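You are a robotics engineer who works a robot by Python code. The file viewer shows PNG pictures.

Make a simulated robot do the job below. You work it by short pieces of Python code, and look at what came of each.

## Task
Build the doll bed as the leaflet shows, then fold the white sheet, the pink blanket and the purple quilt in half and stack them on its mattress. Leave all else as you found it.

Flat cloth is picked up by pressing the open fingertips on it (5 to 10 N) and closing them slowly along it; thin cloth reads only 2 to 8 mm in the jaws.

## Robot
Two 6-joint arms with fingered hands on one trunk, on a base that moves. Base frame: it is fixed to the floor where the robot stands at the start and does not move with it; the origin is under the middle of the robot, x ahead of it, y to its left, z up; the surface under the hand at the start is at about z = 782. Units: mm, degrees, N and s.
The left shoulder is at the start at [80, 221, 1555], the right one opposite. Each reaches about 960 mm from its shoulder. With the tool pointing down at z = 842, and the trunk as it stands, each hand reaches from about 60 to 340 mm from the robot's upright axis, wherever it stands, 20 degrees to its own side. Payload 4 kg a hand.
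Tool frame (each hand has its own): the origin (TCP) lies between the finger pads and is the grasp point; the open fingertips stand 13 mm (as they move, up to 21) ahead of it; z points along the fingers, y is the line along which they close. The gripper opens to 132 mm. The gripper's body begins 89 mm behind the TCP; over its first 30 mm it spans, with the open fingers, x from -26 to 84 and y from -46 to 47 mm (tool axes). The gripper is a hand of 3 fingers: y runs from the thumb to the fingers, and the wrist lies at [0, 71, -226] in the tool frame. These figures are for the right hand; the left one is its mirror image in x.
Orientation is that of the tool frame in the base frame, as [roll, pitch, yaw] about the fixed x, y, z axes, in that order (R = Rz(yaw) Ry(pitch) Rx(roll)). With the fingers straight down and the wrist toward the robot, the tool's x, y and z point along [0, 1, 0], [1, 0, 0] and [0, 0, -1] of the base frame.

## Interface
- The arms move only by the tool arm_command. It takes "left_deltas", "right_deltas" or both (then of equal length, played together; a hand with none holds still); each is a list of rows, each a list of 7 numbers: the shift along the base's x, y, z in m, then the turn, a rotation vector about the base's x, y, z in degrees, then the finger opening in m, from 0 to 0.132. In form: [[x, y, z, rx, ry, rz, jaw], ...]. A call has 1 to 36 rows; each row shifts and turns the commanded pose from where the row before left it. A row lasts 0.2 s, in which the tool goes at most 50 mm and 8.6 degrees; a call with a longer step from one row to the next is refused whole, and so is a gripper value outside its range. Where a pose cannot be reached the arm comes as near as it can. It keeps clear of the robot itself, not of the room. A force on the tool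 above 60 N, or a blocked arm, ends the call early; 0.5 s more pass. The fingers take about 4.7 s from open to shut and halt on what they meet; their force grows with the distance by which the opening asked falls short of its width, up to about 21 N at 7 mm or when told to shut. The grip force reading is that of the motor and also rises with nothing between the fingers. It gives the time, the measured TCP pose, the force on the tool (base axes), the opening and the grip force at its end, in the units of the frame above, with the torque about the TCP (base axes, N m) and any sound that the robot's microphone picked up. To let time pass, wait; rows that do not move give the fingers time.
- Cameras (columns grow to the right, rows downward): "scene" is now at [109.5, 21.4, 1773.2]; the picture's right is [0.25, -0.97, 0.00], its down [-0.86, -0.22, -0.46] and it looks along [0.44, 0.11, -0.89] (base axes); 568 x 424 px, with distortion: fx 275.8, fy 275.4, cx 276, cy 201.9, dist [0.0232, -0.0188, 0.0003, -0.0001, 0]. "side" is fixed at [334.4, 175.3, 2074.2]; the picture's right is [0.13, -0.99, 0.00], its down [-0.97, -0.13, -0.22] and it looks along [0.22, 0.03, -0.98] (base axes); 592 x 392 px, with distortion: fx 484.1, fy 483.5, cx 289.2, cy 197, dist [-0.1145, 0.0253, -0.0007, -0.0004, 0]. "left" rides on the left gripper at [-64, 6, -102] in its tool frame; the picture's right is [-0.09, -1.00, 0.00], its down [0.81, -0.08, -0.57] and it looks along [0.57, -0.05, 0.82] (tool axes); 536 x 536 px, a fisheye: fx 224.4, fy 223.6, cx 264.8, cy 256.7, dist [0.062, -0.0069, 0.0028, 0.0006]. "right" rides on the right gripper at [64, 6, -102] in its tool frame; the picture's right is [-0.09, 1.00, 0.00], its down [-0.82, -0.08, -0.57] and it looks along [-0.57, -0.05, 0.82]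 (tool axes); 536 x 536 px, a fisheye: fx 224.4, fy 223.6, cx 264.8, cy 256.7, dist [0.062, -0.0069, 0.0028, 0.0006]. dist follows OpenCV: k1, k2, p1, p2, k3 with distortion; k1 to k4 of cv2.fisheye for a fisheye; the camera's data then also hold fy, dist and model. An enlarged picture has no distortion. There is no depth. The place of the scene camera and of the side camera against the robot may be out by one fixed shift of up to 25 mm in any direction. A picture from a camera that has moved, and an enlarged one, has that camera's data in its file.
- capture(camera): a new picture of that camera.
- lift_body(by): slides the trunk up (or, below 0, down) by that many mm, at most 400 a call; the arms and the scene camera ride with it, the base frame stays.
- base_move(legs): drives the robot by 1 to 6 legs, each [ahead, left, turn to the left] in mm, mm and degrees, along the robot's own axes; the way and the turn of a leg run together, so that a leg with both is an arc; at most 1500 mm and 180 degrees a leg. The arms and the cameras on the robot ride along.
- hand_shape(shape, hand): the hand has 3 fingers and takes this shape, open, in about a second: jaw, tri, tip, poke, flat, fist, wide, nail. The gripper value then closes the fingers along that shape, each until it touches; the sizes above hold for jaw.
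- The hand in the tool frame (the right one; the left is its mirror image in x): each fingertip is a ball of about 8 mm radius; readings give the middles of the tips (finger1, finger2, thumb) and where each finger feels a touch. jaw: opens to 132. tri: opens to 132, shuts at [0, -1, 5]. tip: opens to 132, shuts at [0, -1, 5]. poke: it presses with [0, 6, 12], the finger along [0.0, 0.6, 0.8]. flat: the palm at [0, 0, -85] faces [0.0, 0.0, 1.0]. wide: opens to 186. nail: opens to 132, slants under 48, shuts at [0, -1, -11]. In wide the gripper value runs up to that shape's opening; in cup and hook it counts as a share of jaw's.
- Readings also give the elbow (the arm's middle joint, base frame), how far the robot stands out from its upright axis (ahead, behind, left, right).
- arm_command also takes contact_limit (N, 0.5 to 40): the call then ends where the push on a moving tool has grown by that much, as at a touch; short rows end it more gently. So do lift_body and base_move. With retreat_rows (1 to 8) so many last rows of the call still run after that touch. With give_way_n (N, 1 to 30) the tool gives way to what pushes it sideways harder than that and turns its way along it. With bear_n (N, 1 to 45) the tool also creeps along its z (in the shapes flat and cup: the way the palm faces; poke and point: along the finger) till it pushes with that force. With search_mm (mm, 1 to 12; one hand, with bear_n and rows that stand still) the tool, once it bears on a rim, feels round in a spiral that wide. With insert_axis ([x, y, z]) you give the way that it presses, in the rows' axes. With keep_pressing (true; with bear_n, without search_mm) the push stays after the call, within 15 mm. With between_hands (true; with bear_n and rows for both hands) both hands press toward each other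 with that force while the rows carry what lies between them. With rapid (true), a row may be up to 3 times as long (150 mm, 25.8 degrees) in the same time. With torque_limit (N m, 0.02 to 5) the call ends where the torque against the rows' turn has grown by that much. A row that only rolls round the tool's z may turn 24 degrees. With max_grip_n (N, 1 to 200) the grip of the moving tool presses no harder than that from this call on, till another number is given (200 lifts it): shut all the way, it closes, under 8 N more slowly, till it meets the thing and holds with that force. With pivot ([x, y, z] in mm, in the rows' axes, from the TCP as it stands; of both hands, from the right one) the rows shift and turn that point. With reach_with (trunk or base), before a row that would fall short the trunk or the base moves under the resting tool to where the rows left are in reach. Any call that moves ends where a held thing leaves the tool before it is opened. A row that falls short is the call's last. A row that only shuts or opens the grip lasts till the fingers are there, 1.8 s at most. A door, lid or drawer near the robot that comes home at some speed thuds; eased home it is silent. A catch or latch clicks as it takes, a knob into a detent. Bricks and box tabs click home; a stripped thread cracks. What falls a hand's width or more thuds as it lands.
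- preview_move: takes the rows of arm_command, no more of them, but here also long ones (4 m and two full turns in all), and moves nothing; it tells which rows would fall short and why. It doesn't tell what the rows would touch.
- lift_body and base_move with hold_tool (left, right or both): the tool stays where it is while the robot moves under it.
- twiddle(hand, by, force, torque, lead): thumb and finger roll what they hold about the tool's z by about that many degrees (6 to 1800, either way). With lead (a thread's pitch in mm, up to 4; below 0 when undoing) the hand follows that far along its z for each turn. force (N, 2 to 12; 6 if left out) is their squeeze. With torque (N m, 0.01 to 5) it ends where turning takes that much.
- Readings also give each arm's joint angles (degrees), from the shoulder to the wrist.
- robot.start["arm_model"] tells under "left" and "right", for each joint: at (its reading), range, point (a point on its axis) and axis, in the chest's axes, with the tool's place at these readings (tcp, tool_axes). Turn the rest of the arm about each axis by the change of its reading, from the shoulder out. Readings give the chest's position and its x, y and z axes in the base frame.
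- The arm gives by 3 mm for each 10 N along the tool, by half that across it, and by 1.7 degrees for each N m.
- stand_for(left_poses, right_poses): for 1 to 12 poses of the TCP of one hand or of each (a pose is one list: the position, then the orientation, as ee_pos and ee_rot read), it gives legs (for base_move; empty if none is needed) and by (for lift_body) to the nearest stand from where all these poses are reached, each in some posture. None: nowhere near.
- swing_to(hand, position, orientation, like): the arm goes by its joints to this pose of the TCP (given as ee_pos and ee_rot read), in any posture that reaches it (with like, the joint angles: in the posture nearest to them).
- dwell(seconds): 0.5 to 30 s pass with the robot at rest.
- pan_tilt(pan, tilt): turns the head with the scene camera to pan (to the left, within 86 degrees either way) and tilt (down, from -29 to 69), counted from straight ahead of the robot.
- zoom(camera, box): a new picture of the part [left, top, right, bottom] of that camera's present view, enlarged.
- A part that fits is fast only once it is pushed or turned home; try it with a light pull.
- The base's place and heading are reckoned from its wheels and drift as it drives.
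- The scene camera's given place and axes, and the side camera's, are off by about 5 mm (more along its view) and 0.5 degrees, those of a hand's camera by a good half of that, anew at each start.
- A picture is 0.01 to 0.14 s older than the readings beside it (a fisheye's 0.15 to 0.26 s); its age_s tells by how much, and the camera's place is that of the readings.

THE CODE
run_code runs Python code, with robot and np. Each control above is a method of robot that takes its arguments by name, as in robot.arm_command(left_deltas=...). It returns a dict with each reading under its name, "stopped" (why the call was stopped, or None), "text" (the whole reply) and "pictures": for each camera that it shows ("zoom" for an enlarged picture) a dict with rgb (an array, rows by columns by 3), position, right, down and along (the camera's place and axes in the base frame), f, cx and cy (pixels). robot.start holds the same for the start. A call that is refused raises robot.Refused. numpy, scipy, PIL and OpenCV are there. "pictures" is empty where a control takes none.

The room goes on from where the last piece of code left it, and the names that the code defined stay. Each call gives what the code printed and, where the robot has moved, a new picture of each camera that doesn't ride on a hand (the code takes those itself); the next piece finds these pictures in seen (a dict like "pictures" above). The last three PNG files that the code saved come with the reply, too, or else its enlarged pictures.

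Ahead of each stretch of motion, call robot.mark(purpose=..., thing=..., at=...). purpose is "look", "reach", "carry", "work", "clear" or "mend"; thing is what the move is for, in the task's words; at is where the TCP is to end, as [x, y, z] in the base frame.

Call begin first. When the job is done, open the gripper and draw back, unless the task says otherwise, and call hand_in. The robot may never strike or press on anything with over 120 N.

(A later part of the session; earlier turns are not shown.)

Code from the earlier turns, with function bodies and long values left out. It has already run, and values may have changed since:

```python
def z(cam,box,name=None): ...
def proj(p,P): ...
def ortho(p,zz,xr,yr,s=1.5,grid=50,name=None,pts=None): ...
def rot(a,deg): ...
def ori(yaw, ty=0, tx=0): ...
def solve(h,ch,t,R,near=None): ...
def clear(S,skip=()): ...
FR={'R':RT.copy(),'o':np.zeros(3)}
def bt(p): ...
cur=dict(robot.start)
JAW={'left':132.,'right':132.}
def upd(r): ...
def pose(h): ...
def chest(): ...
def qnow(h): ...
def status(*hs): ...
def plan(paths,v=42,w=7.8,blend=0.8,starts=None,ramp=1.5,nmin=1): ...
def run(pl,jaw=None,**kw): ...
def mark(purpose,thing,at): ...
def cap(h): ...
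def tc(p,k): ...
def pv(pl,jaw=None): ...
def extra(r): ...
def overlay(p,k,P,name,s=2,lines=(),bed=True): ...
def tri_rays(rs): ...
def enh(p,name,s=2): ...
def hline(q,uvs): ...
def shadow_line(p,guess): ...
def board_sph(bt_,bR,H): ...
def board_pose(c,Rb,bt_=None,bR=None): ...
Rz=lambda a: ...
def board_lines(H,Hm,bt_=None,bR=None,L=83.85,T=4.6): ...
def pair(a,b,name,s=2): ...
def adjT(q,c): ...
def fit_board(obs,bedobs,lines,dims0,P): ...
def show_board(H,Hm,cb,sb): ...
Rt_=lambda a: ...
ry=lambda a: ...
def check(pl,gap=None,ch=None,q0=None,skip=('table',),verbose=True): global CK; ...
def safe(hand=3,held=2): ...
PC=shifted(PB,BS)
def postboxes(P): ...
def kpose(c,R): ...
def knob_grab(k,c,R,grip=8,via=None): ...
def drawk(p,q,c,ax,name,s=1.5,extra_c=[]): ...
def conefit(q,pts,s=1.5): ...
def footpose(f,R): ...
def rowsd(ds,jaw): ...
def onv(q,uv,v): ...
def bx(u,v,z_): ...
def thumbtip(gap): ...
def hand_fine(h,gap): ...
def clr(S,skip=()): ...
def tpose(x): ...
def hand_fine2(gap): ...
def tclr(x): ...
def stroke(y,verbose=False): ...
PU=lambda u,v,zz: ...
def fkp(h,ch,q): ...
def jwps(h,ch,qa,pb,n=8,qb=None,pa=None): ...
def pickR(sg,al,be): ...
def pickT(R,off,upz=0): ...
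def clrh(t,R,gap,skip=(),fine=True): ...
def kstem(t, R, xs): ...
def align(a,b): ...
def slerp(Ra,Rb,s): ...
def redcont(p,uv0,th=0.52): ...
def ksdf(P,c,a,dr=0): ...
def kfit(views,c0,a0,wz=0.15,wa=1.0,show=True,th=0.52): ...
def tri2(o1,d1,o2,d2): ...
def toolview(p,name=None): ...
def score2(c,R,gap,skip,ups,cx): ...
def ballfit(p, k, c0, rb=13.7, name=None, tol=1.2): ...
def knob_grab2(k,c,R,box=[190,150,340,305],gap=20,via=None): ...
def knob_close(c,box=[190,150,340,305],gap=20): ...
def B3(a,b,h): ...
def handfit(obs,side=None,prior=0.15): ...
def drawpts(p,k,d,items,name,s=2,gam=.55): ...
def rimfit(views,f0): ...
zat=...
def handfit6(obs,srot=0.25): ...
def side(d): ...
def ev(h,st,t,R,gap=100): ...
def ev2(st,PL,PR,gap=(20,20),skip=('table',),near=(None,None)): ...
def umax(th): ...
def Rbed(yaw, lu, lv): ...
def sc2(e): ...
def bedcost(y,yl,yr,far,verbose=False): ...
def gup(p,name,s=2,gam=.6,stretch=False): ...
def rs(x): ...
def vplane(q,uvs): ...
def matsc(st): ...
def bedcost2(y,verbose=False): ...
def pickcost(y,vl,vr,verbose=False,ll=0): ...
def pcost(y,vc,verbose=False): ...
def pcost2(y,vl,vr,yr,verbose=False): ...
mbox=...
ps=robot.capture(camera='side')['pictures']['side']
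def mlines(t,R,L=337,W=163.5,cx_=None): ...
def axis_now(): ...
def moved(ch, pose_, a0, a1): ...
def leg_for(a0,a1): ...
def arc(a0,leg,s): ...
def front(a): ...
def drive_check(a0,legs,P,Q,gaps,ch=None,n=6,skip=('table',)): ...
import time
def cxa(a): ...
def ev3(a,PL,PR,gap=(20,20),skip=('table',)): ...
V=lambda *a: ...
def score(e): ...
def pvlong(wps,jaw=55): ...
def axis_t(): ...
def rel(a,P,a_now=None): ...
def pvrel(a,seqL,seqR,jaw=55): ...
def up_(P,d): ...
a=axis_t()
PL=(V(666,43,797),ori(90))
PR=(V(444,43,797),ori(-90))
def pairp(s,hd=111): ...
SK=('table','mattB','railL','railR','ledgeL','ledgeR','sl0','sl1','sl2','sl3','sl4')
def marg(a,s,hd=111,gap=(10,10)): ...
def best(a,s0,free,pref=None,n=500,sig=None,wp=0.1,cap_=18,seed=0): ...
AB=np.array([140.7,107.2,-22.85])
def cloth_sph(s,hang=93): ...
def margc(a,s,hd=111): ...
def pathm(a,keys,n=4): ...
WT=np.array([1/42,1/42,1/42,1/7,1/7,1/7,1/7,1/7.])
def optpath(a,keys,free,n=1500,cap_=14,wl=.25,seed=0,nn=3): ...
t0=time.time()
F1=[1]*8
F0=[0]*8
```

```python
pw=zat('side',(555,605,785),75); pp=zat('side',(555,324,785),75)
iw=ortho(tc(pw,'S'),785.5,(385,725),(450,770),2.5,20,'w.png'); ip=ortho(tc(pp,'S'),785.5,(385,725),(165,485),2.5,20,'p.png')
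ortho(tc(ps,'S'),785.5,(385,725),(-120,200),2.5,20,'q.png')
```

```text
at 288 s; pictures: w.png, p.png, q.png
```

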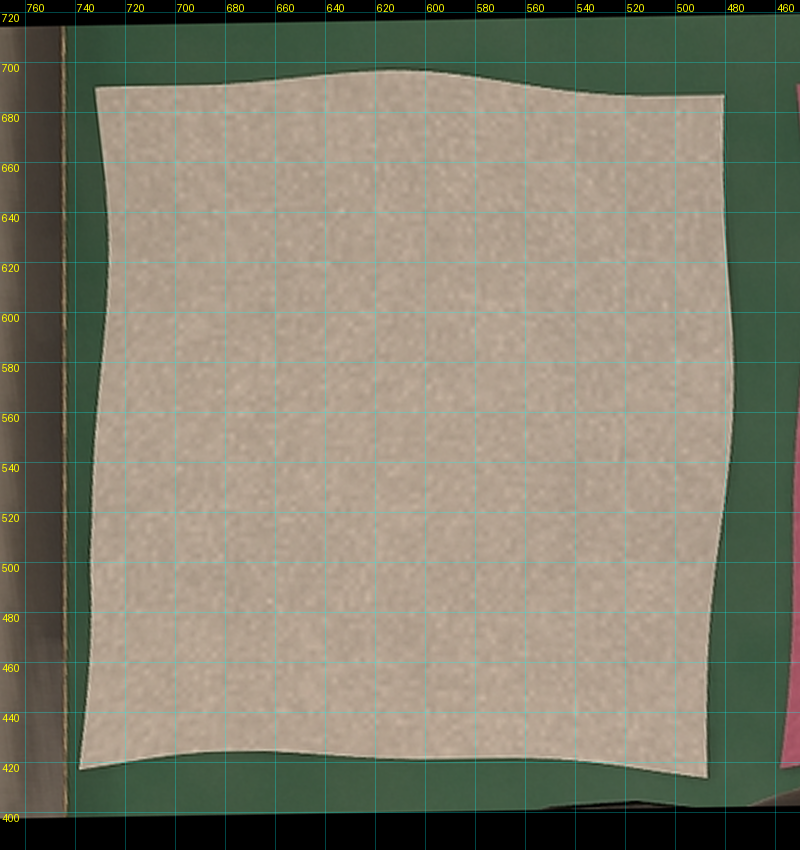

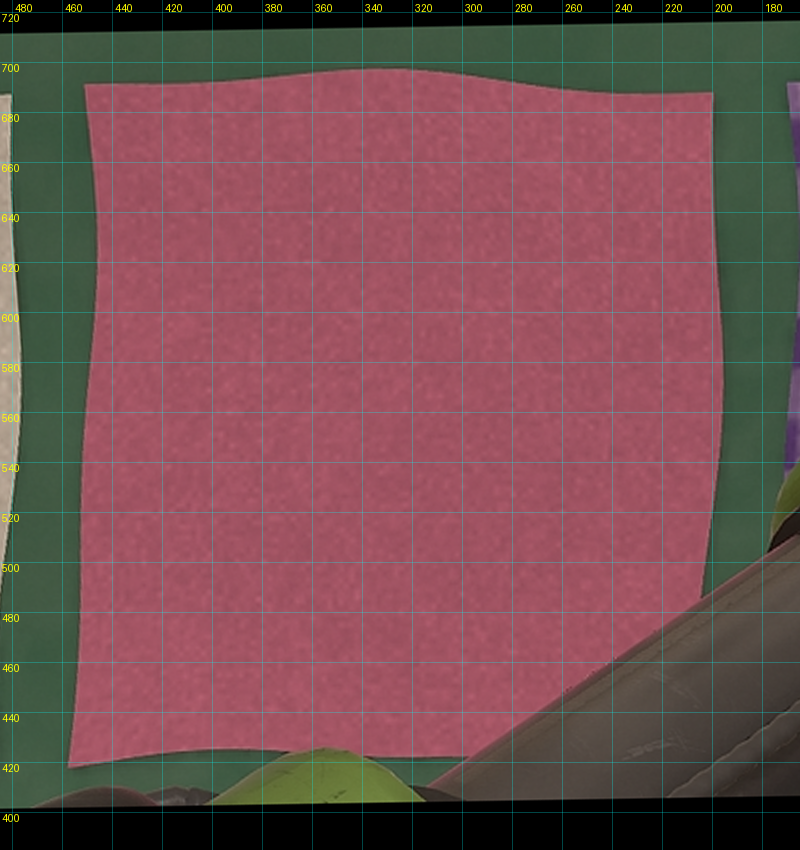

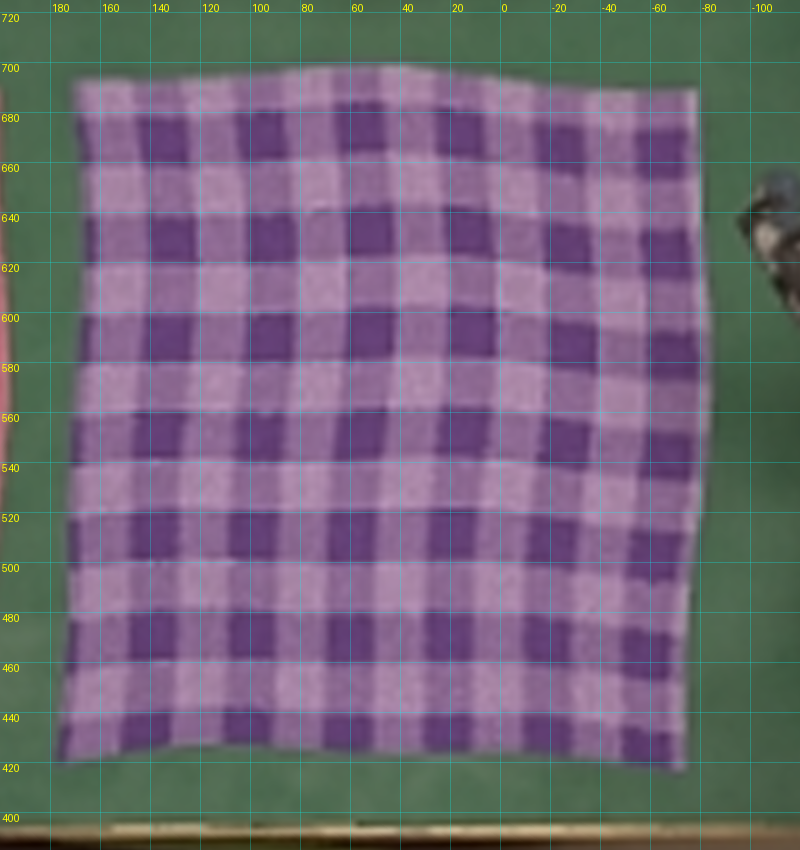

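```python
CL={'white':(555.5,608.0,-1.3),'pink':(556.8,327.3,-1.3),'purple':(558.1,46.5,-1.3)}
def liftm(a,S0,S1,n=4):
    out=[marg(a,S0,gap=(60,60))[0]]
    Sm=S0+(S1-S0)*V(.12,.12,.4,.12,.12,.12,.12,.12)
    for A_,B_,k in ((S0,Sm,1),(Sm,S1,3)):
        for f in np.linspace(0,1,k+1)[1:]: out.append(marg(a,A_+(B_-A_)*f)[0])
    return np.array(out)
def optst(nm,a0,S1,n=900,seed=0,cap_=16,wd=.012,fixa=False):
    rs=np.random.RandomState(seed); c_=CL[nm]; S0=V(c_[0],c_[1],789,c_[2],0,0,0,0); x=np.r_[a0,S1].astype(float)
    def cost(x):
        a=x[:3]; m=liftm(a,S0,x[3:])
        return np.sqrt((np.maximum(cap_-m,0)**2).sum())+max(front(a)-424,0)*.5+wd*(np.hypot(*(a[:2]-AB[:2]))+3*abs(a[2]-AB[2]))+.35*np.sqrt((((x[3:]-S0)*WT)**2).sum())+.03*np.abs(x[[7,9]]).sum(),m
    c,m=cost(x); sg=np.array([15,15,4,15,15,0,6,5,8,5,8.]); 
    if fixa: sg[:3]=0
    for it in range(n):
        x2=x+sg*rs.randn(11)*(1-it/n*.85)*(rs.rand(11)<.4); c2,m2=cost(x2)
        if c2<c: x,c,m=x2,c2,m2
    return x.round(0),m.round(0),round(c,1)
for sd,a0 in enumerate([(110,370,15),(84,340,10),(145,420,0)]):
    print('white',*optst('white',a0,(530,560,925,10,0,0,0,0),seed=sd))
for sd,a0 in enumerate([(140,250,-10),(100,150,0),(120,200,-20)]):
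    print('pink',*optst('pink',a0,(500,300,925,5,0,0,0,0),seed=sd))
print('purple',*optst('purple',AB,(500,40,925,0,0,0,0,0),fixa=True))
```

```text
white [103. 359.  18. 632. 488. 925.  15.  -4.  22.  -0. -39.] [16. 16. 17. 18. 20.] 7.6
white [ 82. 362.  13. 610. 466. 925.  21.  -5.  20.   1. -38.] [16. 16. 20. 22. 16.] 7.6
white [ 72. 365.  10. 642. 538. 925.  17.  -2.   7.  -0. -53.] [16. 16. 18. 19. 20.] 7.6
pink [ 16. 223. -10. 374. 297. 925.   3.  28.  80.  -2.   0.] [19. 15. 22. 22. 16.] 8.6
pink [ 83. 135.  14. 380. 386. 925.  23.  22.  54.  -3. -15.] [16. 14. 17. 18. 16.] 9.0
pink [ 37. 212.  -6. 444. 316. 925.   2.  47.  80.   0.  -3.] [18. 16. 23. 23. 16.] 8.7
purple [141. 107. -23. 464.   9. 925.  -6.  15.   4.  -1.  25.] [20.  8. 16. 15. 13.] 11.4
at 288 s; pictures: none, as the robot has not moved
```

```python
def margc(a,s,hd=111):
    m,e=marg(a,s,hd)
    cc=clear(cloth_sph(s),('mattB','pillowB','table')) if s[2]>880 else (99,'')
    return min(m,cc[0]*1.2),e,cc
S0p=V(558.1,46.5,789,-1.3,0,0,0,0)
t0=time.time()
keys=[S0p,(545,44,820,-1.3,5,0,0,3),(485,30,930,-3,12,2,0,15),(515,-120,1040,0,18,10,14,38),(590,-235,1035,2,8,10,14,58),(640,-312,990,0,3,12,8,60),(640,-325,957,0,3,14,8,56)]
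fr=[F0,[1,0,0,0,1,1,1,1],[1,1,0,1,1,1,1,1],F1,F1,[0,0,0,0,1,1,1,1],F0]
K,M,c=optpath(AB,keys,fr,n=2500,seed=1,nn=5,cap_=15); print(K,M,c,time.time()-t0)
KP=K.copy()
```

```text
[[ 558.   46.  789.   -1.    0.    0.    0.    0.]
 [ 535.   44.  820.   -1.    0.    1.   -0.    1.]
 [ 508.   58.  930.   -7.   10.    4.    2.    8.]
 [ 501. -124. 1029.   -5.   13.  -14.   17.   35.]
 [ 639. -255. 1037.   -3.    0.   -1.   29.   48.]
 [ 640. -312.  990.    0.    0.   10.   10.   57.]
 [ 640. -325.  957.    0.    3.   14.    8.   56.]] [20. 19. 18. 17. 17. 16. 15. 15. 15. 15. 15. 14. 13. 11.  9.  6.  8. 10. 12. 14. 16. 16. 16. 15. 15. 15. 13. 12.  9.  7.  7.] 28.4 80.05903601646423
at 288 s; pictures: none, as the robot has not moved
```

```python
def show(a,keys,n=3):
    keys=np.array(keys,float)
    for A_,B_ in zip(keys[:-1],keys[1:]):
        for f in np.linspace(0,1,n+1)[1:]:
            s=A_+(B_-A_)*f; m,e,cc=margc(a,s)
            if e is None: print(s.round(0),'unreachable'); continue
            print(s.round(0),round(m),'L',*e[0][:6],'R',*e[1][:6],'aa',e[2],'cl',*cc)
K1=[S0p,(540,45,820,-1.3,2,0,0,1),(505,45,930,-5,10,4,3,12),(510,-120,1030,-3,14,0,14,38),(580,-225,1034,0,6,4,18,52),(640,-300,1000,0,2,10,10,57),(640,-325,957,0,3,14,8,56)]
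show(AB,K1)
```

```text
[552.  46. 799.  -1.   1.   0.   0.   0.] 19 L 29 1 45 shelf13 61 rackB19 R 19 1 102 kNL13 125 kNL8 aa 85 cl 99 
[546.  46. 810.  -1.   1.   0.   0.   1.] 18 L 28 1 40 shelf13 69 rackB19 R 18 1 111 kNL13 132 kNL8 aa 83 cl 99 
[540.  45. 820.  -1.   2.   0.   0.   1.] 17 L 26 1 38 shelf13 69 shelf8 R 17 1 120 kNL13 135 kNL15 aa 82 cl 99 
[528.  45. 857.  -3.   5.   1.   1.   5.] 15 L 23 1 35 shelf12 53 shelf8 R 15 1 165 kNL13 144 kNL15 aa 77 cl 99 
[517.  45. 893.  -4.   7.   3.   2.   8.] 15 L 20 1 41 shelf12 54 shelf8 R 15 1 174 rdoor5 155 kNL15 aa 63 cl 91.6 rackY20
[505.  45. 930.  -5.  10.   4.   3.  12.] 15 L 18 1 60 shelf12 57 shelf6 R 15 1 175 rdoor5 173 kNL14 aa 50 cl 108.9 rackY20
[507. -10. 963.  -4.  11.   3.   7.  21.] 14 L 23 1 71 shelf12 28 shelf6 R 14 1 170 rdoor5 139 kNL11 aa 53 cl 116.4 kNL11
[508. -65. 997.  -4.  13.   1.  10.  29.] 8 L 30 1 88 leaf12 14 shelf6 R 8 4 167 rdoor5 114 kNL11 aa 55 cl 62.0 kNL10
[ 510. -120. 1030.   -3.   14.    0.   14.   38.] 2 L 32 4 92 leaf12 44 shelf6 R 2 4 164 rdoor5 114 kNL23 aa 51 cl 15.2 kNL8
[ 533. -155. 1031.   -2.   11.    1.   15.   43.] 3 L 34 4 66 leaf12 59 shelf21 R 3 4 170 rdoor5 97 kNL23 aa 62 cl 7.3 kNL6
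[ 557. -190. 1033.   -1.    9.    3.   17.   47.] 5 L 34 5 54 leaf12 72 shelf21 R 5 4 176 rdoor5 90 kNL23 aa 70 cl 16.7 kNL4
[ 580. -225. 1034.    0.    6.    4.   18.   52.] 9 L 34 5 57 leaf11 97 leaf8 R 9 4 182 rdoor5 86 kNL26 aa 76 cl 42.0 foot2
[ 600. -250. 1023.    0.    5.    6.   15.   54.] 9 L 37 5 53 leaf11 100 shelf8 R 9 4 186 rdoor5 77 kNL27 aa 63 cl 30.7 foot0
[ 620. -275. 1011.    0.    3.    8.   13.   55.] 11 L 41 5 51 leaf10 99 back6 R 11 4 187 rdoor5 72 kNL27 aa 54 cl 20.4 foot0
[ 640. -300. 1000.    0.    2.   10.   10.   57.] 12 L 42 2 47 leaf9 76 back6 R 12 4 173 shelf12 71 kNR23 aa 51 cl 22.0 foot0
[ 640. -308.  986.    0.    2.   11.    9.   57.] 14 L 37 2 45 shelf9 75 rwall27 R 14 4 171 shelf12 56 kNR23 aa 57 cl 15.5 foot0
[ 640. -317.  971.    0.    3.   13.    9.   56.] 11 L 31 2 40 shelf10 68 rwall27 R 16 4 165 kNL11 43 kNR23 aa 64 cl 8.8 pNR0
[ 640. -325.  957.    0.    3.   14.    8.   56.] 7 L 21 2 39 shelf10 62 rwall27 R 18 4 154 kNL11 32 kNR23 aa 75 cl 5.7 pNR0
at 288 s; pictures: none, as the robot has not moved
```

```python
SC=V(505,45,930,-5,10,4,3,12)
K1=[SC,(505,-115,1022,-4,14,-8,19,42),(590,-225,1024,-1,4,0,24,52),(640,-300,1000,0,2,10,12,57)]
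show(AB,K1)
CLp,CRp=pairp(SC); ch=chest()
qa=qnow('right'); qb=solve('right',ch,*CRp); print(qa,qb,solve('left',ch,*CLp))
def rpath(qa,qb,n=14,late=2.0):
    W=[]
    for s in np.linspace(0,1,n+1)[1:]:
        f=np.array([s**late,s,s**late,s**late,s,s]); W.append(fkp('right',ch,qa+(qb-qa)*f))
    W[-1]=CRp; return W
t,R=pose('left')
pA=plan({'left':[(t+[0,0,40],R)]},v=25,ramp=1)
WL=[(V(660,-235,935),ori(90)),(V(600,-130,965),Rbed(90,10,0)),CLp]
pB=plan({'left':WL,'right':rpath(qa,qb)},starts={'left':pA['left'][-1],'right':pose('right')},v=46,w=8.4,blend=.6,ramp=1.2)
check(pA,gap={'left':172})
check(pB,gap={'left':100,'right':60},q0={'left':qnow('left'),'right':qa})
print([ (p[0].round(0)) for p in pB['right'][::3]])
```

```text
[505.  -8. 961.  -5.  11.   0.   8.  22.] 13 L 24 1 74 shelf12 32 shelf6 R 13 1 168 rdoor5 142 kNL11 aa 45 cl 118.0 kNL11
[505. -62. 991.  -4.  13.  -4.  14.  32.] 11 L 30 4 92 leaf12 19 shelf6 R 11 1 159 rdoor5 116 kNL11 aa 41 cl 64.8 kNL10
[ 505. -115. 1022.   -4.   14.   -8.   19.   42.] 7 L 27 4 102 leaf12 58 shelf6 R 7 1 148 rdoor5 113 kNL23 aa 34 cl 15.1 kNL10
[ 533. -152. 1023.   -3.   11.   -5.   21.   45.] -2 L 30 4 75 leaf12 64 shelf21 R 8 1 158 rdoor5 89 kNL23 aa 49 cl -1.3 kNL6
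[ 562. -188. 1023.   -2.    7.   -3.   22.   49.] 9 L 34 4 63 leaf12 78 shelf21 R 9 1 170 rdoor5 79 kNL23 aa 65 cl 8.2 kNL2
[ 590. -225. 1024.   -1.    4.    0.   24.   52.] 11 L 35 5 57 leaf11 104 shelf8 R 11 1 180 rdoor5 75 kNL26 aa 72 cl 32.1 foot2
[ 607. -250. 1016.   -1.    3.    3.   20.   54.] 15 L 38 5 55 leaf10 107 shelf8 R 15 4 185 rdoor5 70 kNL27 aa 71 cl 24.0 foot0
[ 623. -275. 1008.   -0.    3.    7.   16.   55.] 14 L 42 5 51 leaf10 94 back6 R 14 4 187 rdoor5 68 kNL27 aa 62 cl 18.3 foot0
[ 640. -300. 1000.    0.    2.   10.   12.   57.] 14 L 42 2 47 leaf9 76 back6 R 14 4 181 shelf12 71 kNR23 aa 57 cl 22.0 foot0
[   8.6  -12.7  140.8    0.3  -84.8 -135.4] [-56.31704999 -10.12001975 120.17912088  19.9858116  -90.00956538 130.78931589] [ -4.65120971  -8.19793519 115.16641361  36.90426203 -80.56272283 111.69056497]
left 3 rows; joint margin (35, 0, 2) arm (32.8, 'shelf11', 2) hand (1.7, 'railR23', 0) held (999,) dq 7 q end [-27.  38.  46.  30. -56. 129.]
  arm to arm (156, 0, 11, 31)
left 29 rows; joint margin (17, 28, 1) arm (32.7, 'shelf11', 0) hand (28.9, 'mattB23', 0) held (999,) dq 14 q end [ -5.  -8. 115.  37. -81. 112.]
right 29 rows; joint margin (6, 2, 2) arm (78.1, 'rdoor13', 1) hand (54.8, 'rdoor1', 1) held (999,) dq 11 q end [-56. -10. 120.  20. -90. 131.]
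  arm to arm (10, 23, 24, 20)
[array([ 466., -258., 1073.]), array([ 496., -250., 1096.]), array([ 528., -247., 1120.]), array([ 555., -247., 1138.]), array([ 575., -244., 1143.]), array([ 586., -229., 1128.]), array([ 584., -193., 1092.]), array([ 560., -130., 1040.]), array([502., -43., 984.]), array([408.,  45., 943.])]
at 288 s; pictures: none, as the robot has not moved
```

```python
def rpath(qa,qb,n=14,late=3.0):
    W=[]
    for s in np.linspace(0,1,n+1)[1:]:
        f=np.array([s**late,s,s**2,s**2,s,min(1,s*1.06)]); q=qa+(qb-qa)*f; q[1]-=4*np.sin(np.pi*s); W.append(fkp('right',ch,q))
    W[-1]=CRp; return W
def pad(a,n): return a+[a[-1]]*(n-len(a))
pR_=plan({'right':rpath(qa,qb)},v=48,w=8.4,blend=.6,ramp=1.2)['right']
pL_=plan({'left':WL},starts={'left':pA['left'][-1]},v=25,w=6,blend=1.5,ramp=2)['left']
pB={'left':pad(pL_,len(pR_)),'right':pR_}
check(pB,gap={'left':100,'right':60},q0={'left':qnow('left'),'right':qa}); print(len(pL_),len(pR_))
print([ (p[0].round(0)) for p in pB['right'][::3]])
pAll={'left':pA['left']+pB['left'],'right':[pose('right')]*3+pB['right']}
print(pv(pAll,{'left':172,'right':60}))
# white pinch, as seen from the stance
AW=V(100,360,16)
def pvseq(a,keys,pre=True):
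    an=axis_t(); L=[];R_=[]
    if pre:
        L=[pAll['left'][i] for i in (2,7,12,17,22,27,-1)]; R_=[pAll['right'][i] for i in (2,7,12,17,22,27,-1)]
    for s in keys:
        l,r_=pairp(s); L.append(rel(a,l,an)); R_.append(rel(a,r_,an))
    return [l for l in pvlong({'left':L,'right':R_},55).split('\n') if 'fingertips' not in l]
def st_rel(s,a0,a1):
    s=np.array(s,float); p=rot([0,0,1],a1[2]-a0[2])@V(s[0]-a0[0],s[1]-a0[1],0)+V(a1[0],a1[1],0); s[0],s[1]=p[:2]; s[3]+=a1[2]-a0[2]; return s
SW=V(555.5,608,789,-1.3,0,0,0,0); CW=st_rel(SC,AB,AW); print(CW)
KW=[CW,SW+V(-20,-10,75,10,0,0,0,-8),SW+V(0,0,20,0,0,0,0,0),SW]
show(AW,KW)
print(pvseq(AW,KW))
```

```text
left 31 rows; joint margin (17, 15, 1) arm (32.7, 'shelf11', 0) hand (29.7, 'mattB23', 0) held (999,) dq 14 q end [ -5.  -8. 115.  37. -81. 112.]
right 31 rows; joint margin (6, 2, 2) arm (78.2, 'rdoor13', 1) hand (38.4, 'kNL17', 26) held (999,) dq 12 q end [-56. -10. 120.  20. -90. 131.]
  arm to arm (49, 30, 8, 15)
16 31
[array([ 465., -258., 1072.]), array([ 487., -251., 1088.]), array([ 510., -255., 1104.]), array([ 527., -270., 1115.]), array([ 537., -287., 1117.]), array([ 539., -298., 1106.]), array([ 537., -292., 1080.]), array([ 529., -251., 1040.]), array([ 507., -164.,  993.]), array([450., -41., 955.]), array([394.,  56., 938.])]
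True
[422.73055233 540.07865113 930.          33.85        10.           4.           3.          12.        ]
[460. 559. 908.  25.   7.   3.   2.   5.] 12 L 28 1 43 lwall12 79 lwall8 R 18 1 241 ldoor12 185 ldoor27 aa 37 cl 139.3 lwall20
[498. 579. 886.  17.   3.   1.   1.  -1.] 10 L 26 4 32 lwall12 70 lwall8 R 21 1 230 shelf13 153 ldoor27 aa 30 cl 136.9 lwall20
[536. 598. 864.   9.   0.   0.   0.  -8.] 12 L 25 4 27 lwall12 65 lwall8 R 24 1 206 shelf13 129 ldoor27 aa 36 cl 99 
[542. 601. 846.   5.   0.   0.   0.  -5.] 12 L 27 4 30 lwall12 68 lwall8 R 27 1 208 ldoor12 120 ldoor27 aa 36 cl 99 
[549. 605. 827.   2.   0.   0.   0.  -3.] 10 L 29 4 33 lwall12 71 lwall8 R 30 1 189 ldoor12 111 ldoor27 aa 30 cl 99 
[556. 608. 809.  -1.   0.   0.   0.   0.] 8 L 32 4 36 lwall12 74 lwall8 R 28 5 169 ldoor12 99 lwall27 aa 23 cl 99 
[556. 608. 802.  -1.   0.   0.   0.   0.] 10 L 32 2 36 lwall12 74 lwall8 R 29 5 169 ldoor12 99 lwall27 aa 29 cl 99 
[556. 608. 796.  -1.   0.   0.   0.   0.] 12 L 28 2 36 lwall12 74 lwall8 R 30 5 168 ldoor12 99 lwall27 aa 35 cl 99 
[556. 608. 789.  -1.   0.   0.   0.   0.] 15 L 23 2 37 lwall12 74 lwall8 R 30 5 168 ldoor12 99 lwall27 aa 44 cl 99 
['every row is in reach']
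at 288 s; pictures: scene, side
```

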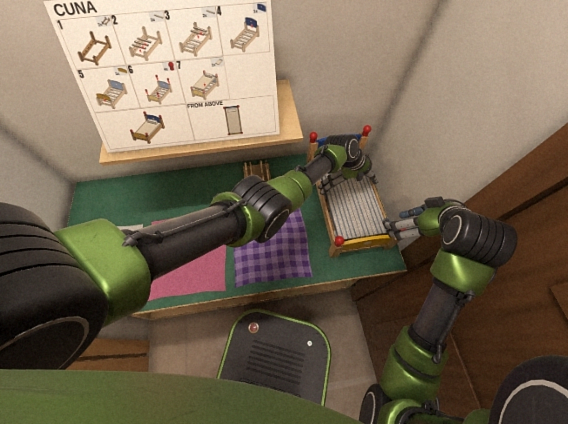

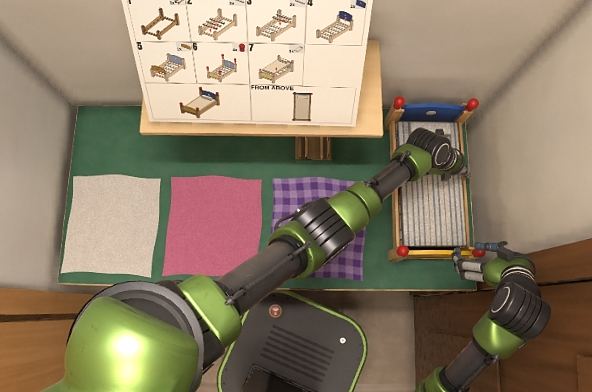

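```python
KB=[V(505,-115,1028,-4,14,-8,19,42),V(590,-225,1030,-1,4,0,24,52),V(640,-300,1000,0,2,10,12,57),V(641,-322,957,0,3,14,8,56),V(641,-300,935,0,4,22,8,52),V(641,-262,912,0,6,38,5,46),V(641,-218,872,0,6,45,0,45)]
show(AB,[SC]+KB,2)
print(pvseq(axis_t(),KB[:4]))
print(pvseq(axis_t(),[KB[0],KB[2]]+KB[4:]))
print(pvseq(axis_t(),[S0p+V(-18,0,30,0,0,0,0,0),S0p]))
AP=V(141,360,-20)
SP=V(556.8,327.3,789,-1.3,0,0,0,0); CP=st_rel(SC,AB,AP); print(CP)
show(AP,[CP,SP+V(-18,0,30,0,0,0,0,0),SP])
print(pvseq(AP,[SP+V(-18,0,30,0,0,0,0,0),SP]))
```

```text
[505. -35. 979.  -4.  12.  -2.  11.  27.] 12 L 28 1 86 shelf12 21 shelf6 R 12 1 164 rdoor5 127 kNL11 aa 42 cl 91.4 kNL10
[ 505. -115. 1028.   -4.   14.   -8.   19.   42.] 6 L 26 4 102 leaf12 59 shelf6 R 6 4 150 rdoor5 117 kNL23 aa 32 cl 18.1 kNL10
[ 548. -170. 1029.   -2.    9.   -4.   22.   47.] 6 L 31 4 67 leaf12 66 shelf21 R 8 1 165 rdoor5 88 kNL23 aa 55 cl 5.0 kNL4
[ 590. -225. 1030.   -1.    4.    0.   24.   52.] 11 L 35 5 57 leaf11 105 shelf21 R 11 1 180 rdoor5 81 kNL26 aa 72 cl 38.1 foot2
[ 615. -262. 1015.   -0.    3.    5.   18.   54.] 14 L 39 5 52 leaf10 103 back6 R 14 4 187 rdoor5 71 kNL27 aa 66 cl 23.2 foot0
[ 640. -300. 1000.    0.    2.   10.   12.   57.] 14 L 42 2 47 leaf9 76 back6 R 14 4 181 shelf12 71 kNR23 aa 57 cl 22.0 foot0
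[ 640. -311.  978.    0.    2.   12.   10.   56.] 16 L 35 2 41 shelf10 73 rwall27 R 16 4 171 kNL11 50 kNR23 aa 62 cl 14.0 kNR0
[ 641. -322.  957.    0.    3.   14.    8.   56.] 9 L 23 2 35 shelf10 65 rwall27 R 18 4 154 kNL11 34 kNR23 aa 72 cl 7.3 pNR0
[ 641. -311.  946.    0.    4.   18.    8.   54.] 2 L 32 2 4 shelf10 57 pillowB17 R 19 4 149 kNL11 28 kNR17 aa 74 cl 12.6 pNR0
[ 641. -300.  935.    0.    4.   22.    8.   52.] -7 L 37 2 -16 shelf10 46 pillowB17 R 19 4 144 kNL11 28 kNR17 aa 81 cl 2.7 sl02
[ 641. -281.  924.    0.    5.   30.    6.   49.] -11 L 43 2 -24 shelf11 35 pillowB17 R 18 4 140 kNL11 31 kNL28 aa 91 cl -8.8 sl02
[ 641. -262.  912.    0.    6.   38.    5.   46.] -22 L 44 2 11 shelf11 25 pillowB17 R 17 4 135 kNL11 20 kNL28 aa 81 cl -18.3 sl212
[ 641. -240.  892.    0.    6.   42.    2.   46.] -11 L 41 2 39 shelf11 17 pillowB17 R 18 4 120 kNL11 15 kNL0 aa 76 cl -9.3 sl03
[ 641. -218.  872.    0.    6.   45.    0.   45.] 11 L 34 2 62 shelf10 17 kFL6 R 20 4 108 kNL11 14 kNL2 aa 72 cl 99 
['every row is in reach']
['every row is in reach']
['every row is in reach']
[507.94207683 315.99042997 930.          -2.15        10.           4.           3.          12.        ]
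[518. 320. 893.  -2.   7.   3.   2.   8.] 15 L 20 1 40 shelf12 52 shelf8 R 15 1 244 shelf13 231 shelf6 aa 59 cl 222.1 rack20
[529. 324. 856.  -2.   3.   1.   1.   4.] 15 L 23 1 32 shelf12 50 shelf8 R 15 1 234 shelf13 241 shelf6 aa 71 cl 99 
[539. 327. 819.  -1.   0.   0.   0.   0.] 15 L 27 1 33 shelf13 67 shelf8 R 16 1 217 table13 245 shelf8 aa 86 cl 99 
[545. 327. 809.  -1.   0.   0.   0.   0.] 17 L 28 1 38 shelf13 74 shelf8 R 17 1 207 table13 243 shelf8 aa 87 cl 99 
[551. 327. 799.  -1.   0.   0.   0.   0.] 18 L 29 1 44 shelf13 82 shelf8 R 18 1 197 table13 242 shelf8 aa 87 cl 99 
[557. 327. 789.  -1.   0.   0.   0.   0.] 20 L 31 1 51 shelf13 91 shelf8 R 20 1 186 table13 241 shelf8 aa 87 cl 99 
['every row is in reach']
at 288 s; pictures: scene, side
```

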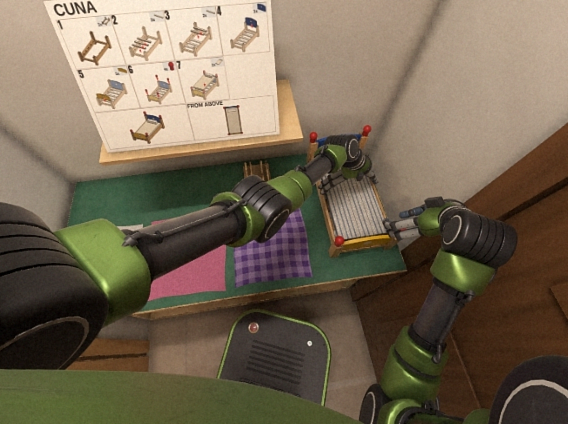

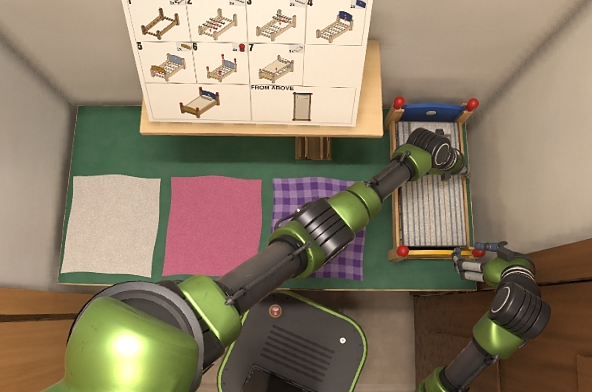

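```python
def margc(a,s,hd=111):
    m,e=marg(a,s,hd)
    cc=clear(cloth_sph(s),('mattB','pillowB','table')) if (s[2]>965 or (s[2]>880 and s[1]>-150)) else (99,'')
    return min(m,cc[0]*2),e,cc
FL_=[0,0,0,0,1,1,1,1]
t0=time.time()
keysA=[SC,(505,-115,1028,-4,14,-8,19,42),(590,-225,1030,-1,4,0,24,52),(640,-300,1000,0,12,10,12,57),(641,-322,957,0,18,14,8,56),(641,-296,938,0,25,22,8,52),(641,-258,912,0,22,35,5,46),(641,-220,876,0,8,45,0,45)]
keysB=[SC,(505,-115,1028,-4,14,30,19,42),(590,-225,1030,-1,12,65,24,52),(640,-300,1000,0,12,62,12,57),(641,-322,957,0,12,55,8,56),(641,-296,938,0,12,50,8,52),(641,-258,912,0,10,47,5,46),(641,-220,876,0,8,45,0,45)]
for keys in (keysA,keysB):
    K,M,c=optpath(AB,keys,[F0,F1,F1,FL_,FL_,FL_,FL_,[0,0,0,0,1,0,1,0]],n=2200,seed=1,nn=3,cap_=14); print(K,M,c,time.time()-t0)
```

```text
[[ 505.   45.  930.   -5.   10.    4.    3.   12.]
 [ 531. -113. 1028.  -10.   27.    7.   22.   36.]
 [ 618. -257. 1033.   -5.   -1.    5.   28.   52.]
 [ 640. -300. 1000.    0.    0.    8.   13.   55.]
 [ 641. -322.  957.    0.    8.   12.    5.   51.]
 [ 641. -296.  938.    0.   25.   21.    6.   45.]
 [ 641. -258.  912.    0.   23.   46.    3.   43.]
 [ 641. -220.  876.    0.    8.   45.   -1.   45.]] [15. 14. 13. 10. 11. 13. 14. 16. 14. 14. 14. 14. 14. 14. 14. 14. 14. 14. 13. 15. 14. 14.] 17.5 37.12095928192139
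[[ 505.   45.  930.   -5.   10.    4.    3.   12.]
 [ 501.  -95. 1028.  -20.   14.   25.   22.   31.]
 [ 582. -265. 1033.   -2.   17.   66.   24.   52.]
 [ 640. -300. 1000.    0.   11.   70.   12.   56.]
 [ 641. -322.  957.    0.    8.   60.    3.   55.]
 [ 641. -296.  938.    0.    6.   55.    1.   53.]
 [ 641. -258.  912.    0.    6.   47.   -0.   49.]
 [ 641. -220.  876.    0.    7.   45.   -1.   45.]] [15. 13. 12. 10. 10. 10. 10. 14. 14. 14. 14. 14. 14. 14. 14. 14. 14. 14. 15. 15. 14. 14.] 18.8 75.07973265647888
at 288 s; pictures: none, as the robot has not moved
```

```python
KB=[V(501,-95,1028,-20,14,25,22,31),V(582,-265,1033,-2,17,66,24,52),V(640,-300,1000,0,11,68,12,56),V(641,-322,957,0,8,60,3,55),V(641,-296,938,0,6,55,1,53),V(641,-258,912,0,6,47,0,49),V(641,-220,876,0,7,45,-1,45)]
print(pvseq(axis_t(),KB[:3]), pvseq(axis_t(),[KB[0],KB[1],KB[3],KB[5],KB[6]]))
WR=rpath(qa,qb)
for i in range(len(WR)-1): s=(i+1)/len(WR); WR[i]=(WR[i][0]+V(0,0,22*np.exp(-((s-.83)/.12)**2)),WR[i][1])
pR_=plan({'right':WR},v=48,w=8.4,blend=.6,ramp=1.2)['right']
t,R=pose('left')
pL_=plan({'left':[(t+V(0,0,45),R)]+WL},v=27,w=6,blend=1.0,ramp=2)['left']
pB={'left':pad(pL_,len(pR_)),'right':pR_}; n=len(pR_)
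jl=[172,172,172]+[max(135,172-5*i) for i in range(1,n-2)]
check(pB,gap={'left':jl,'right':60})
if safe(hand=0) and pv(pB,{'left':jl,'right':60}):
    mark('reach','white sheet',(555,608,797))
    r=run(pB,jaw={'left':jl,'right':60}); status('left','right'); print(extra(r))
    print(pose('left')[0]-CLp[0],pose('right')[0]-CRp[0])
```

```text
['every row is in reach'] ['every row is in reach']
left 31 rows; joint margin (17, 16, 1) arm (32.9, 'shelf11', 2) hand (-1.9, 'railR23', 0) held (999,) dq 9 q end [ -5.  -8. 115.  37. -81. 112.]
right 31 rows; joint margin (6, 2, 2) arm (78.2, 'rdoor13', 1) hand (54.8, 'kNL17', 26) held (999,) dq 12 q end [-56. -10. 120.  20. -90. 131.]
  arm to arm (49, 30, 8, 15)
at 288 s; pictures: scene, side
```

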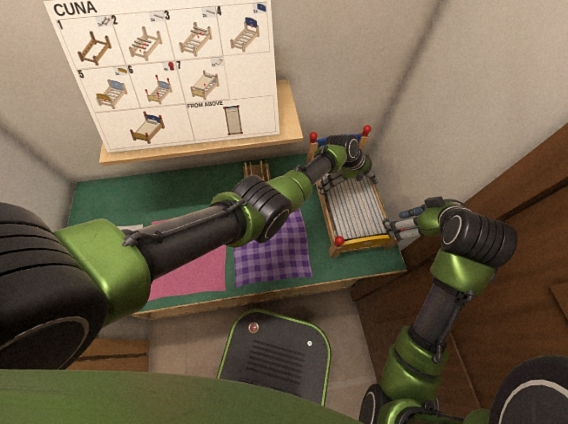

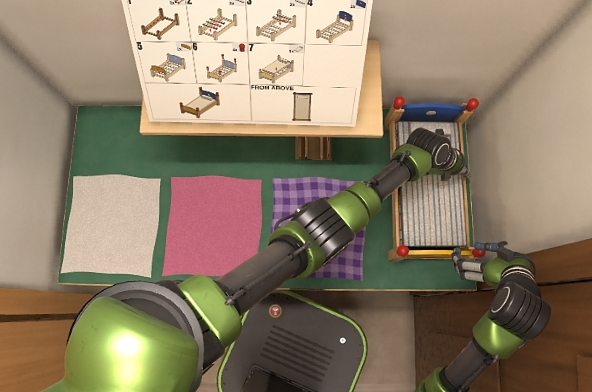

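```python
assert pv(pB,{'left':jl,'right':60})
mark('reach','white sheet',(555,608,797))
r=run(pB,jaw={'left':jl,'right':60}); status('left','right'); print(extra(r))
print(pose('left')[0]-CLp[0],pose('right')[0]-CRp[0])
pz2=zat('side',(669,-249,860),110); overlay(pz2,'S',PC,'s.png',s=2,lines=mbox((669,-248.9,0),rot([0,0,1],90.1),839.3),bed=False)
a0=axis_t(); legW=leg_for(a0,AW); print(a0,legW)
drive_check(a0,[legW],{h:pose(h) for h in ('left','right')},{h:qnow(h) for h in ('left','right')},{'left':132,'right':60},n=8)
```

```text
["left joints allow a turn about the tool's z of: [50.0, -50.0]", "right joints allow a turn about the tool's z of: [40.0, -40.0]", 'stops so far: 1']
t 295.7 stopped None
left [614.3  36.4 937.3] yaw 84.8 zax [ 0.166 -0.081 -0.983] F [ 0.1 -0.3  0.6] gap 129.9 grip 0.0 q [ -5.  -8. 116.  36. -81. 112.]
right [395.5  57.3 937.3] yaw -94.9 zax [ 0.03  -0.211 -0.977] F [ 0.3 -0.   0.7] gap 59.8 grip 0.0 q [-56. -10. 120.  20. -90. 131.]
[]
[ 0.10239306  0.38828617 -0.55927049] [ 1.3299129   0.96144865 -0.51445667]
[140.70404349 107.1590916  -22.84761426] [-56.81333882668443, 254.81155330547807, 38.847614257278536]
[145.2 139.5 -18. ] front 420.2 [[(63.0, 'shelf12'), (55.1, 'shelf6')], [(202.3, 'rdoor5'), (208.4, 'kNL13')]]
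[146.9 172.1 -13.1] front 414.1 [[(68.4, 'shelf12'), (54.7, 'shelf6')], [(235.6, 'rdoor5'), (220.5, 'shelf6')]]
[145.8 204.7  -8.3] front 404.2 [[(79.7, 'shelf12'), (56.4, 'shelf6')], [(246.2, 'shelf13'), (223.8, 'shelf6')]]
[142.  237.1  -3.4] front 390.5 [[(96.7, 'shelf12'), (61.2, 'shelf6')], [(249.4, 'shelf13'), (231.9, 'shelf6')]]
[135.4 269.    1.4] front 379.7 [[(125.9, 'shelf12'), (71.2, 'shelf6')], [(257.2, 'shelf13'), (244.8, 'shelf6')]]
[126.2 300.3   6.3] front 380.7 [[(148.7, 'ldoor4'), (108.1, 'shelf6')], [(269.5, 'shelf13'), (262.3, 'shelf6')]]
[114.4 330.7  11.1] front 378.1 [[(116.1, 'ldoor4'), (150.5, 'lwall17')], [(270.1, 'table6'), (254.3, 'ldoor27')]]
[100. 360.  16.] front 372.0 [[(61.5, 'ldoor12'), (87.7, 'lwall17')], [(253.7, 'ldoor12'), (203.4, 'ldoor6')]]
at 296 s; pictures: scene, side, s.png
```

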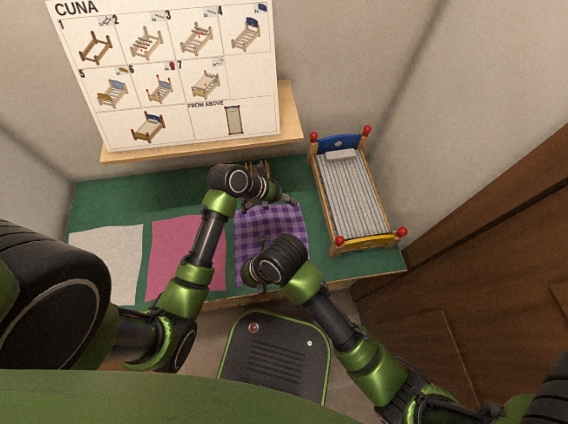

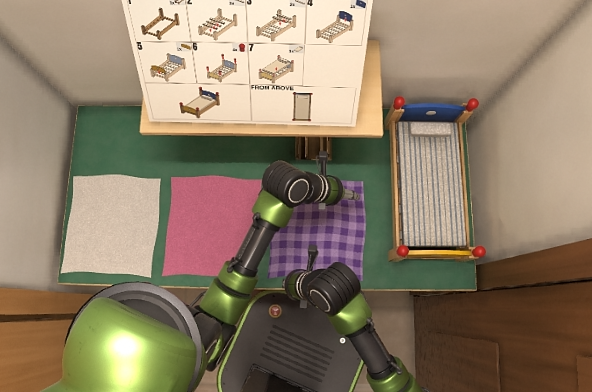

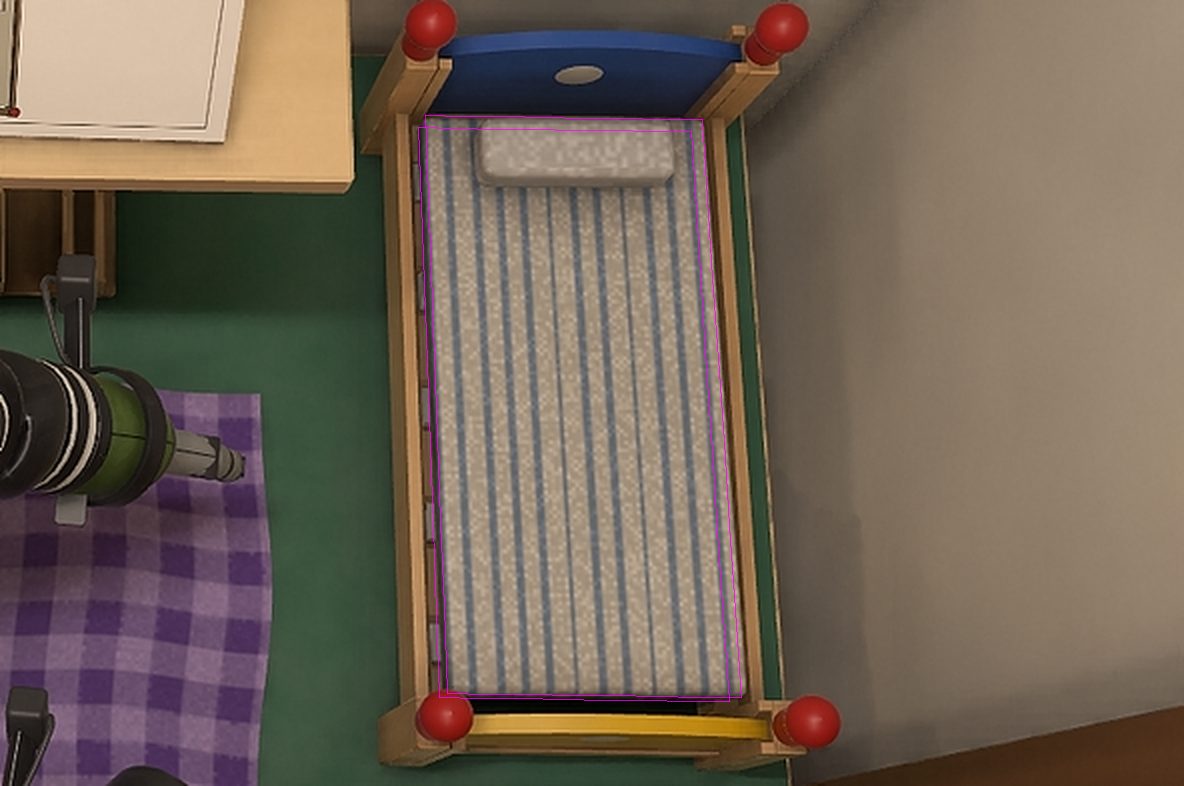

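```python
pr_=cap('right'); pl_=cap('left')
def foot(a):
    P=[]
    for cx_,cy_,a0_ in ((126,130,0),(-175,130,90),(-175,-130,180),(126,-130,270)):
        for an in np.radians(a0_+np.linspace(0,90,5)): P.append(rot([0,0,1],a[2])@V(cx_+115*np.cos(an),cy_+115*np.sin(an),0)+V(a[0],a[1],0))
    return [(P[i],P[(i+1)%len(P)]) for i in range(len(P))]
for p_,k,nm in ((pr_,'R','r.png'),(pl_,'L','l.png')):
    q_=dict(p_); q_['rgb']=(255*(p_['rgb']/255.)**.6).astype('uint8'); overlay(q_,k,PC,nm,lines=foot(AW),bed=False)
```

```text
at 296 s; pictures: r.png, l.png
```

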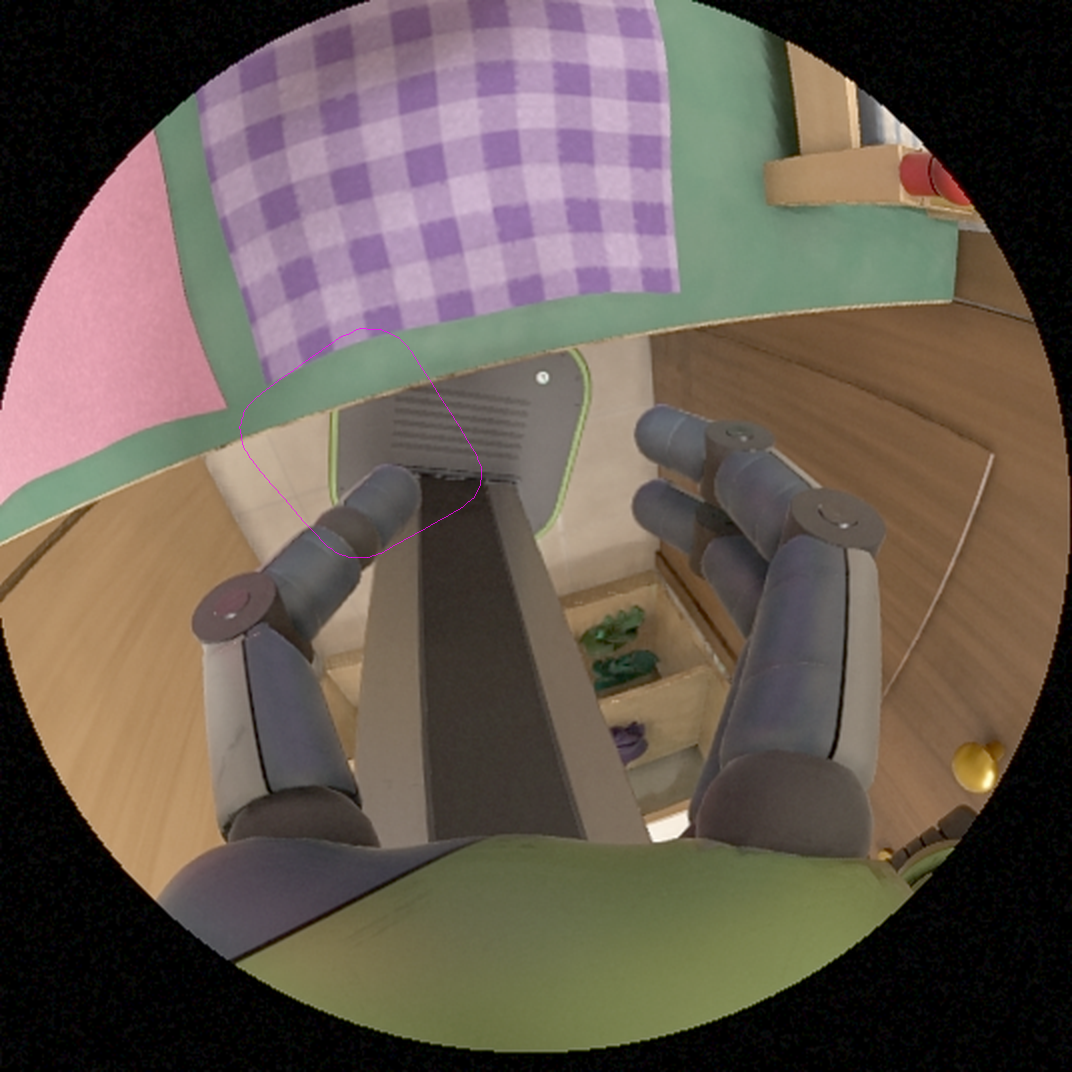

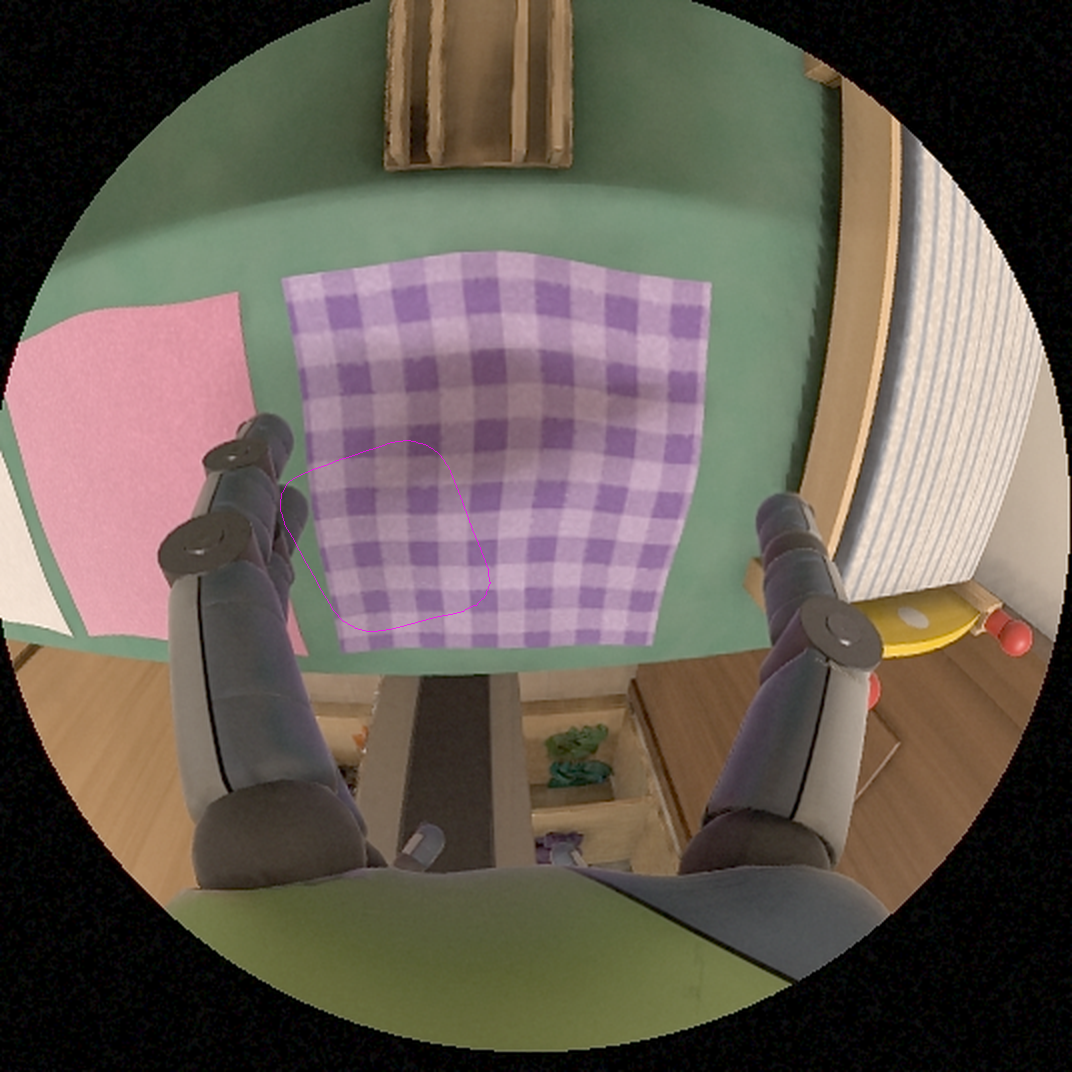

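```python
r=upd(robot.hand_shape(shape='jaw',hand='left')); JAW['left']=132; status('left')
r=upd(robot.base_move(legs=[legW])); status('left','right'); print(extra(r)); print(axis_t())
pw=zat('side',(555,605,785),95)
pc_=robot.capture(camera='scene')['pictures']['scene']
def cl_lines(nm,z_=785.5):
    c=CL[nm]; d=V(c[0]-555.5,c[1]-608,0); P=[V(689.6,732,z_)+d,V(686.5,480.5,z_)+d,V(413.7,487,z_)+d,V(417,738.3,z_)+d]
    return [(P[i],P[(i+1)%4]) for i in range(4)]
uv=proj(tc(pc_,'C'),V(555,250,785)); pz=z('scene',[int(uv[0]-160),int(uv[1]-140),int(uv[0]+160),int(uv[1]+100)])
overlay(pz,'C',PC,'c.png',s=2,lines=cl_lines('white')+cl_lines('pink')+cl_lines('purple'))
overlay(cap('right'),'R',PC,'r.png',lines=cl_lines('white')+cl_lines('pink'),bed=False)
overlay(cap('left'),'L',PC,'l.png',lines=cl_lines('white')+cl_lines('pink'),bed=False)
```

```text
t 296.6 stopped None
left [614.5  36.5 937.7] yaw 84.8 zax [ 0.166 -0.081 -0.983] F [ 0.3 -0.3  0.5] gap 131.4 grip 0.2 q [ -5.  -8. 116.  36. -81. 112.]
t 299.4 stopped None
left [510.5 606.6 937.6] yaw 123.7 zax [ 0.181  0.039 -0.983] F [0.3 0.3 0.4] gap 131.4 grip 0.0 q [ -5.  -8. 116.  36. -81. 112.]
right [326.9 485.6 937.4] yaw -56.1 zax [ 0.157 -0.147 -0.977] F [0.3 0.2 0.9] gap 59.8 grip 0.1 q [-56. -10. 120.  20. -90. 131.]
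[]
[100.48213499 360.15942377  16.25238574]
at 299 s; pictures: scene, side, c.png, r.png, l.png
```

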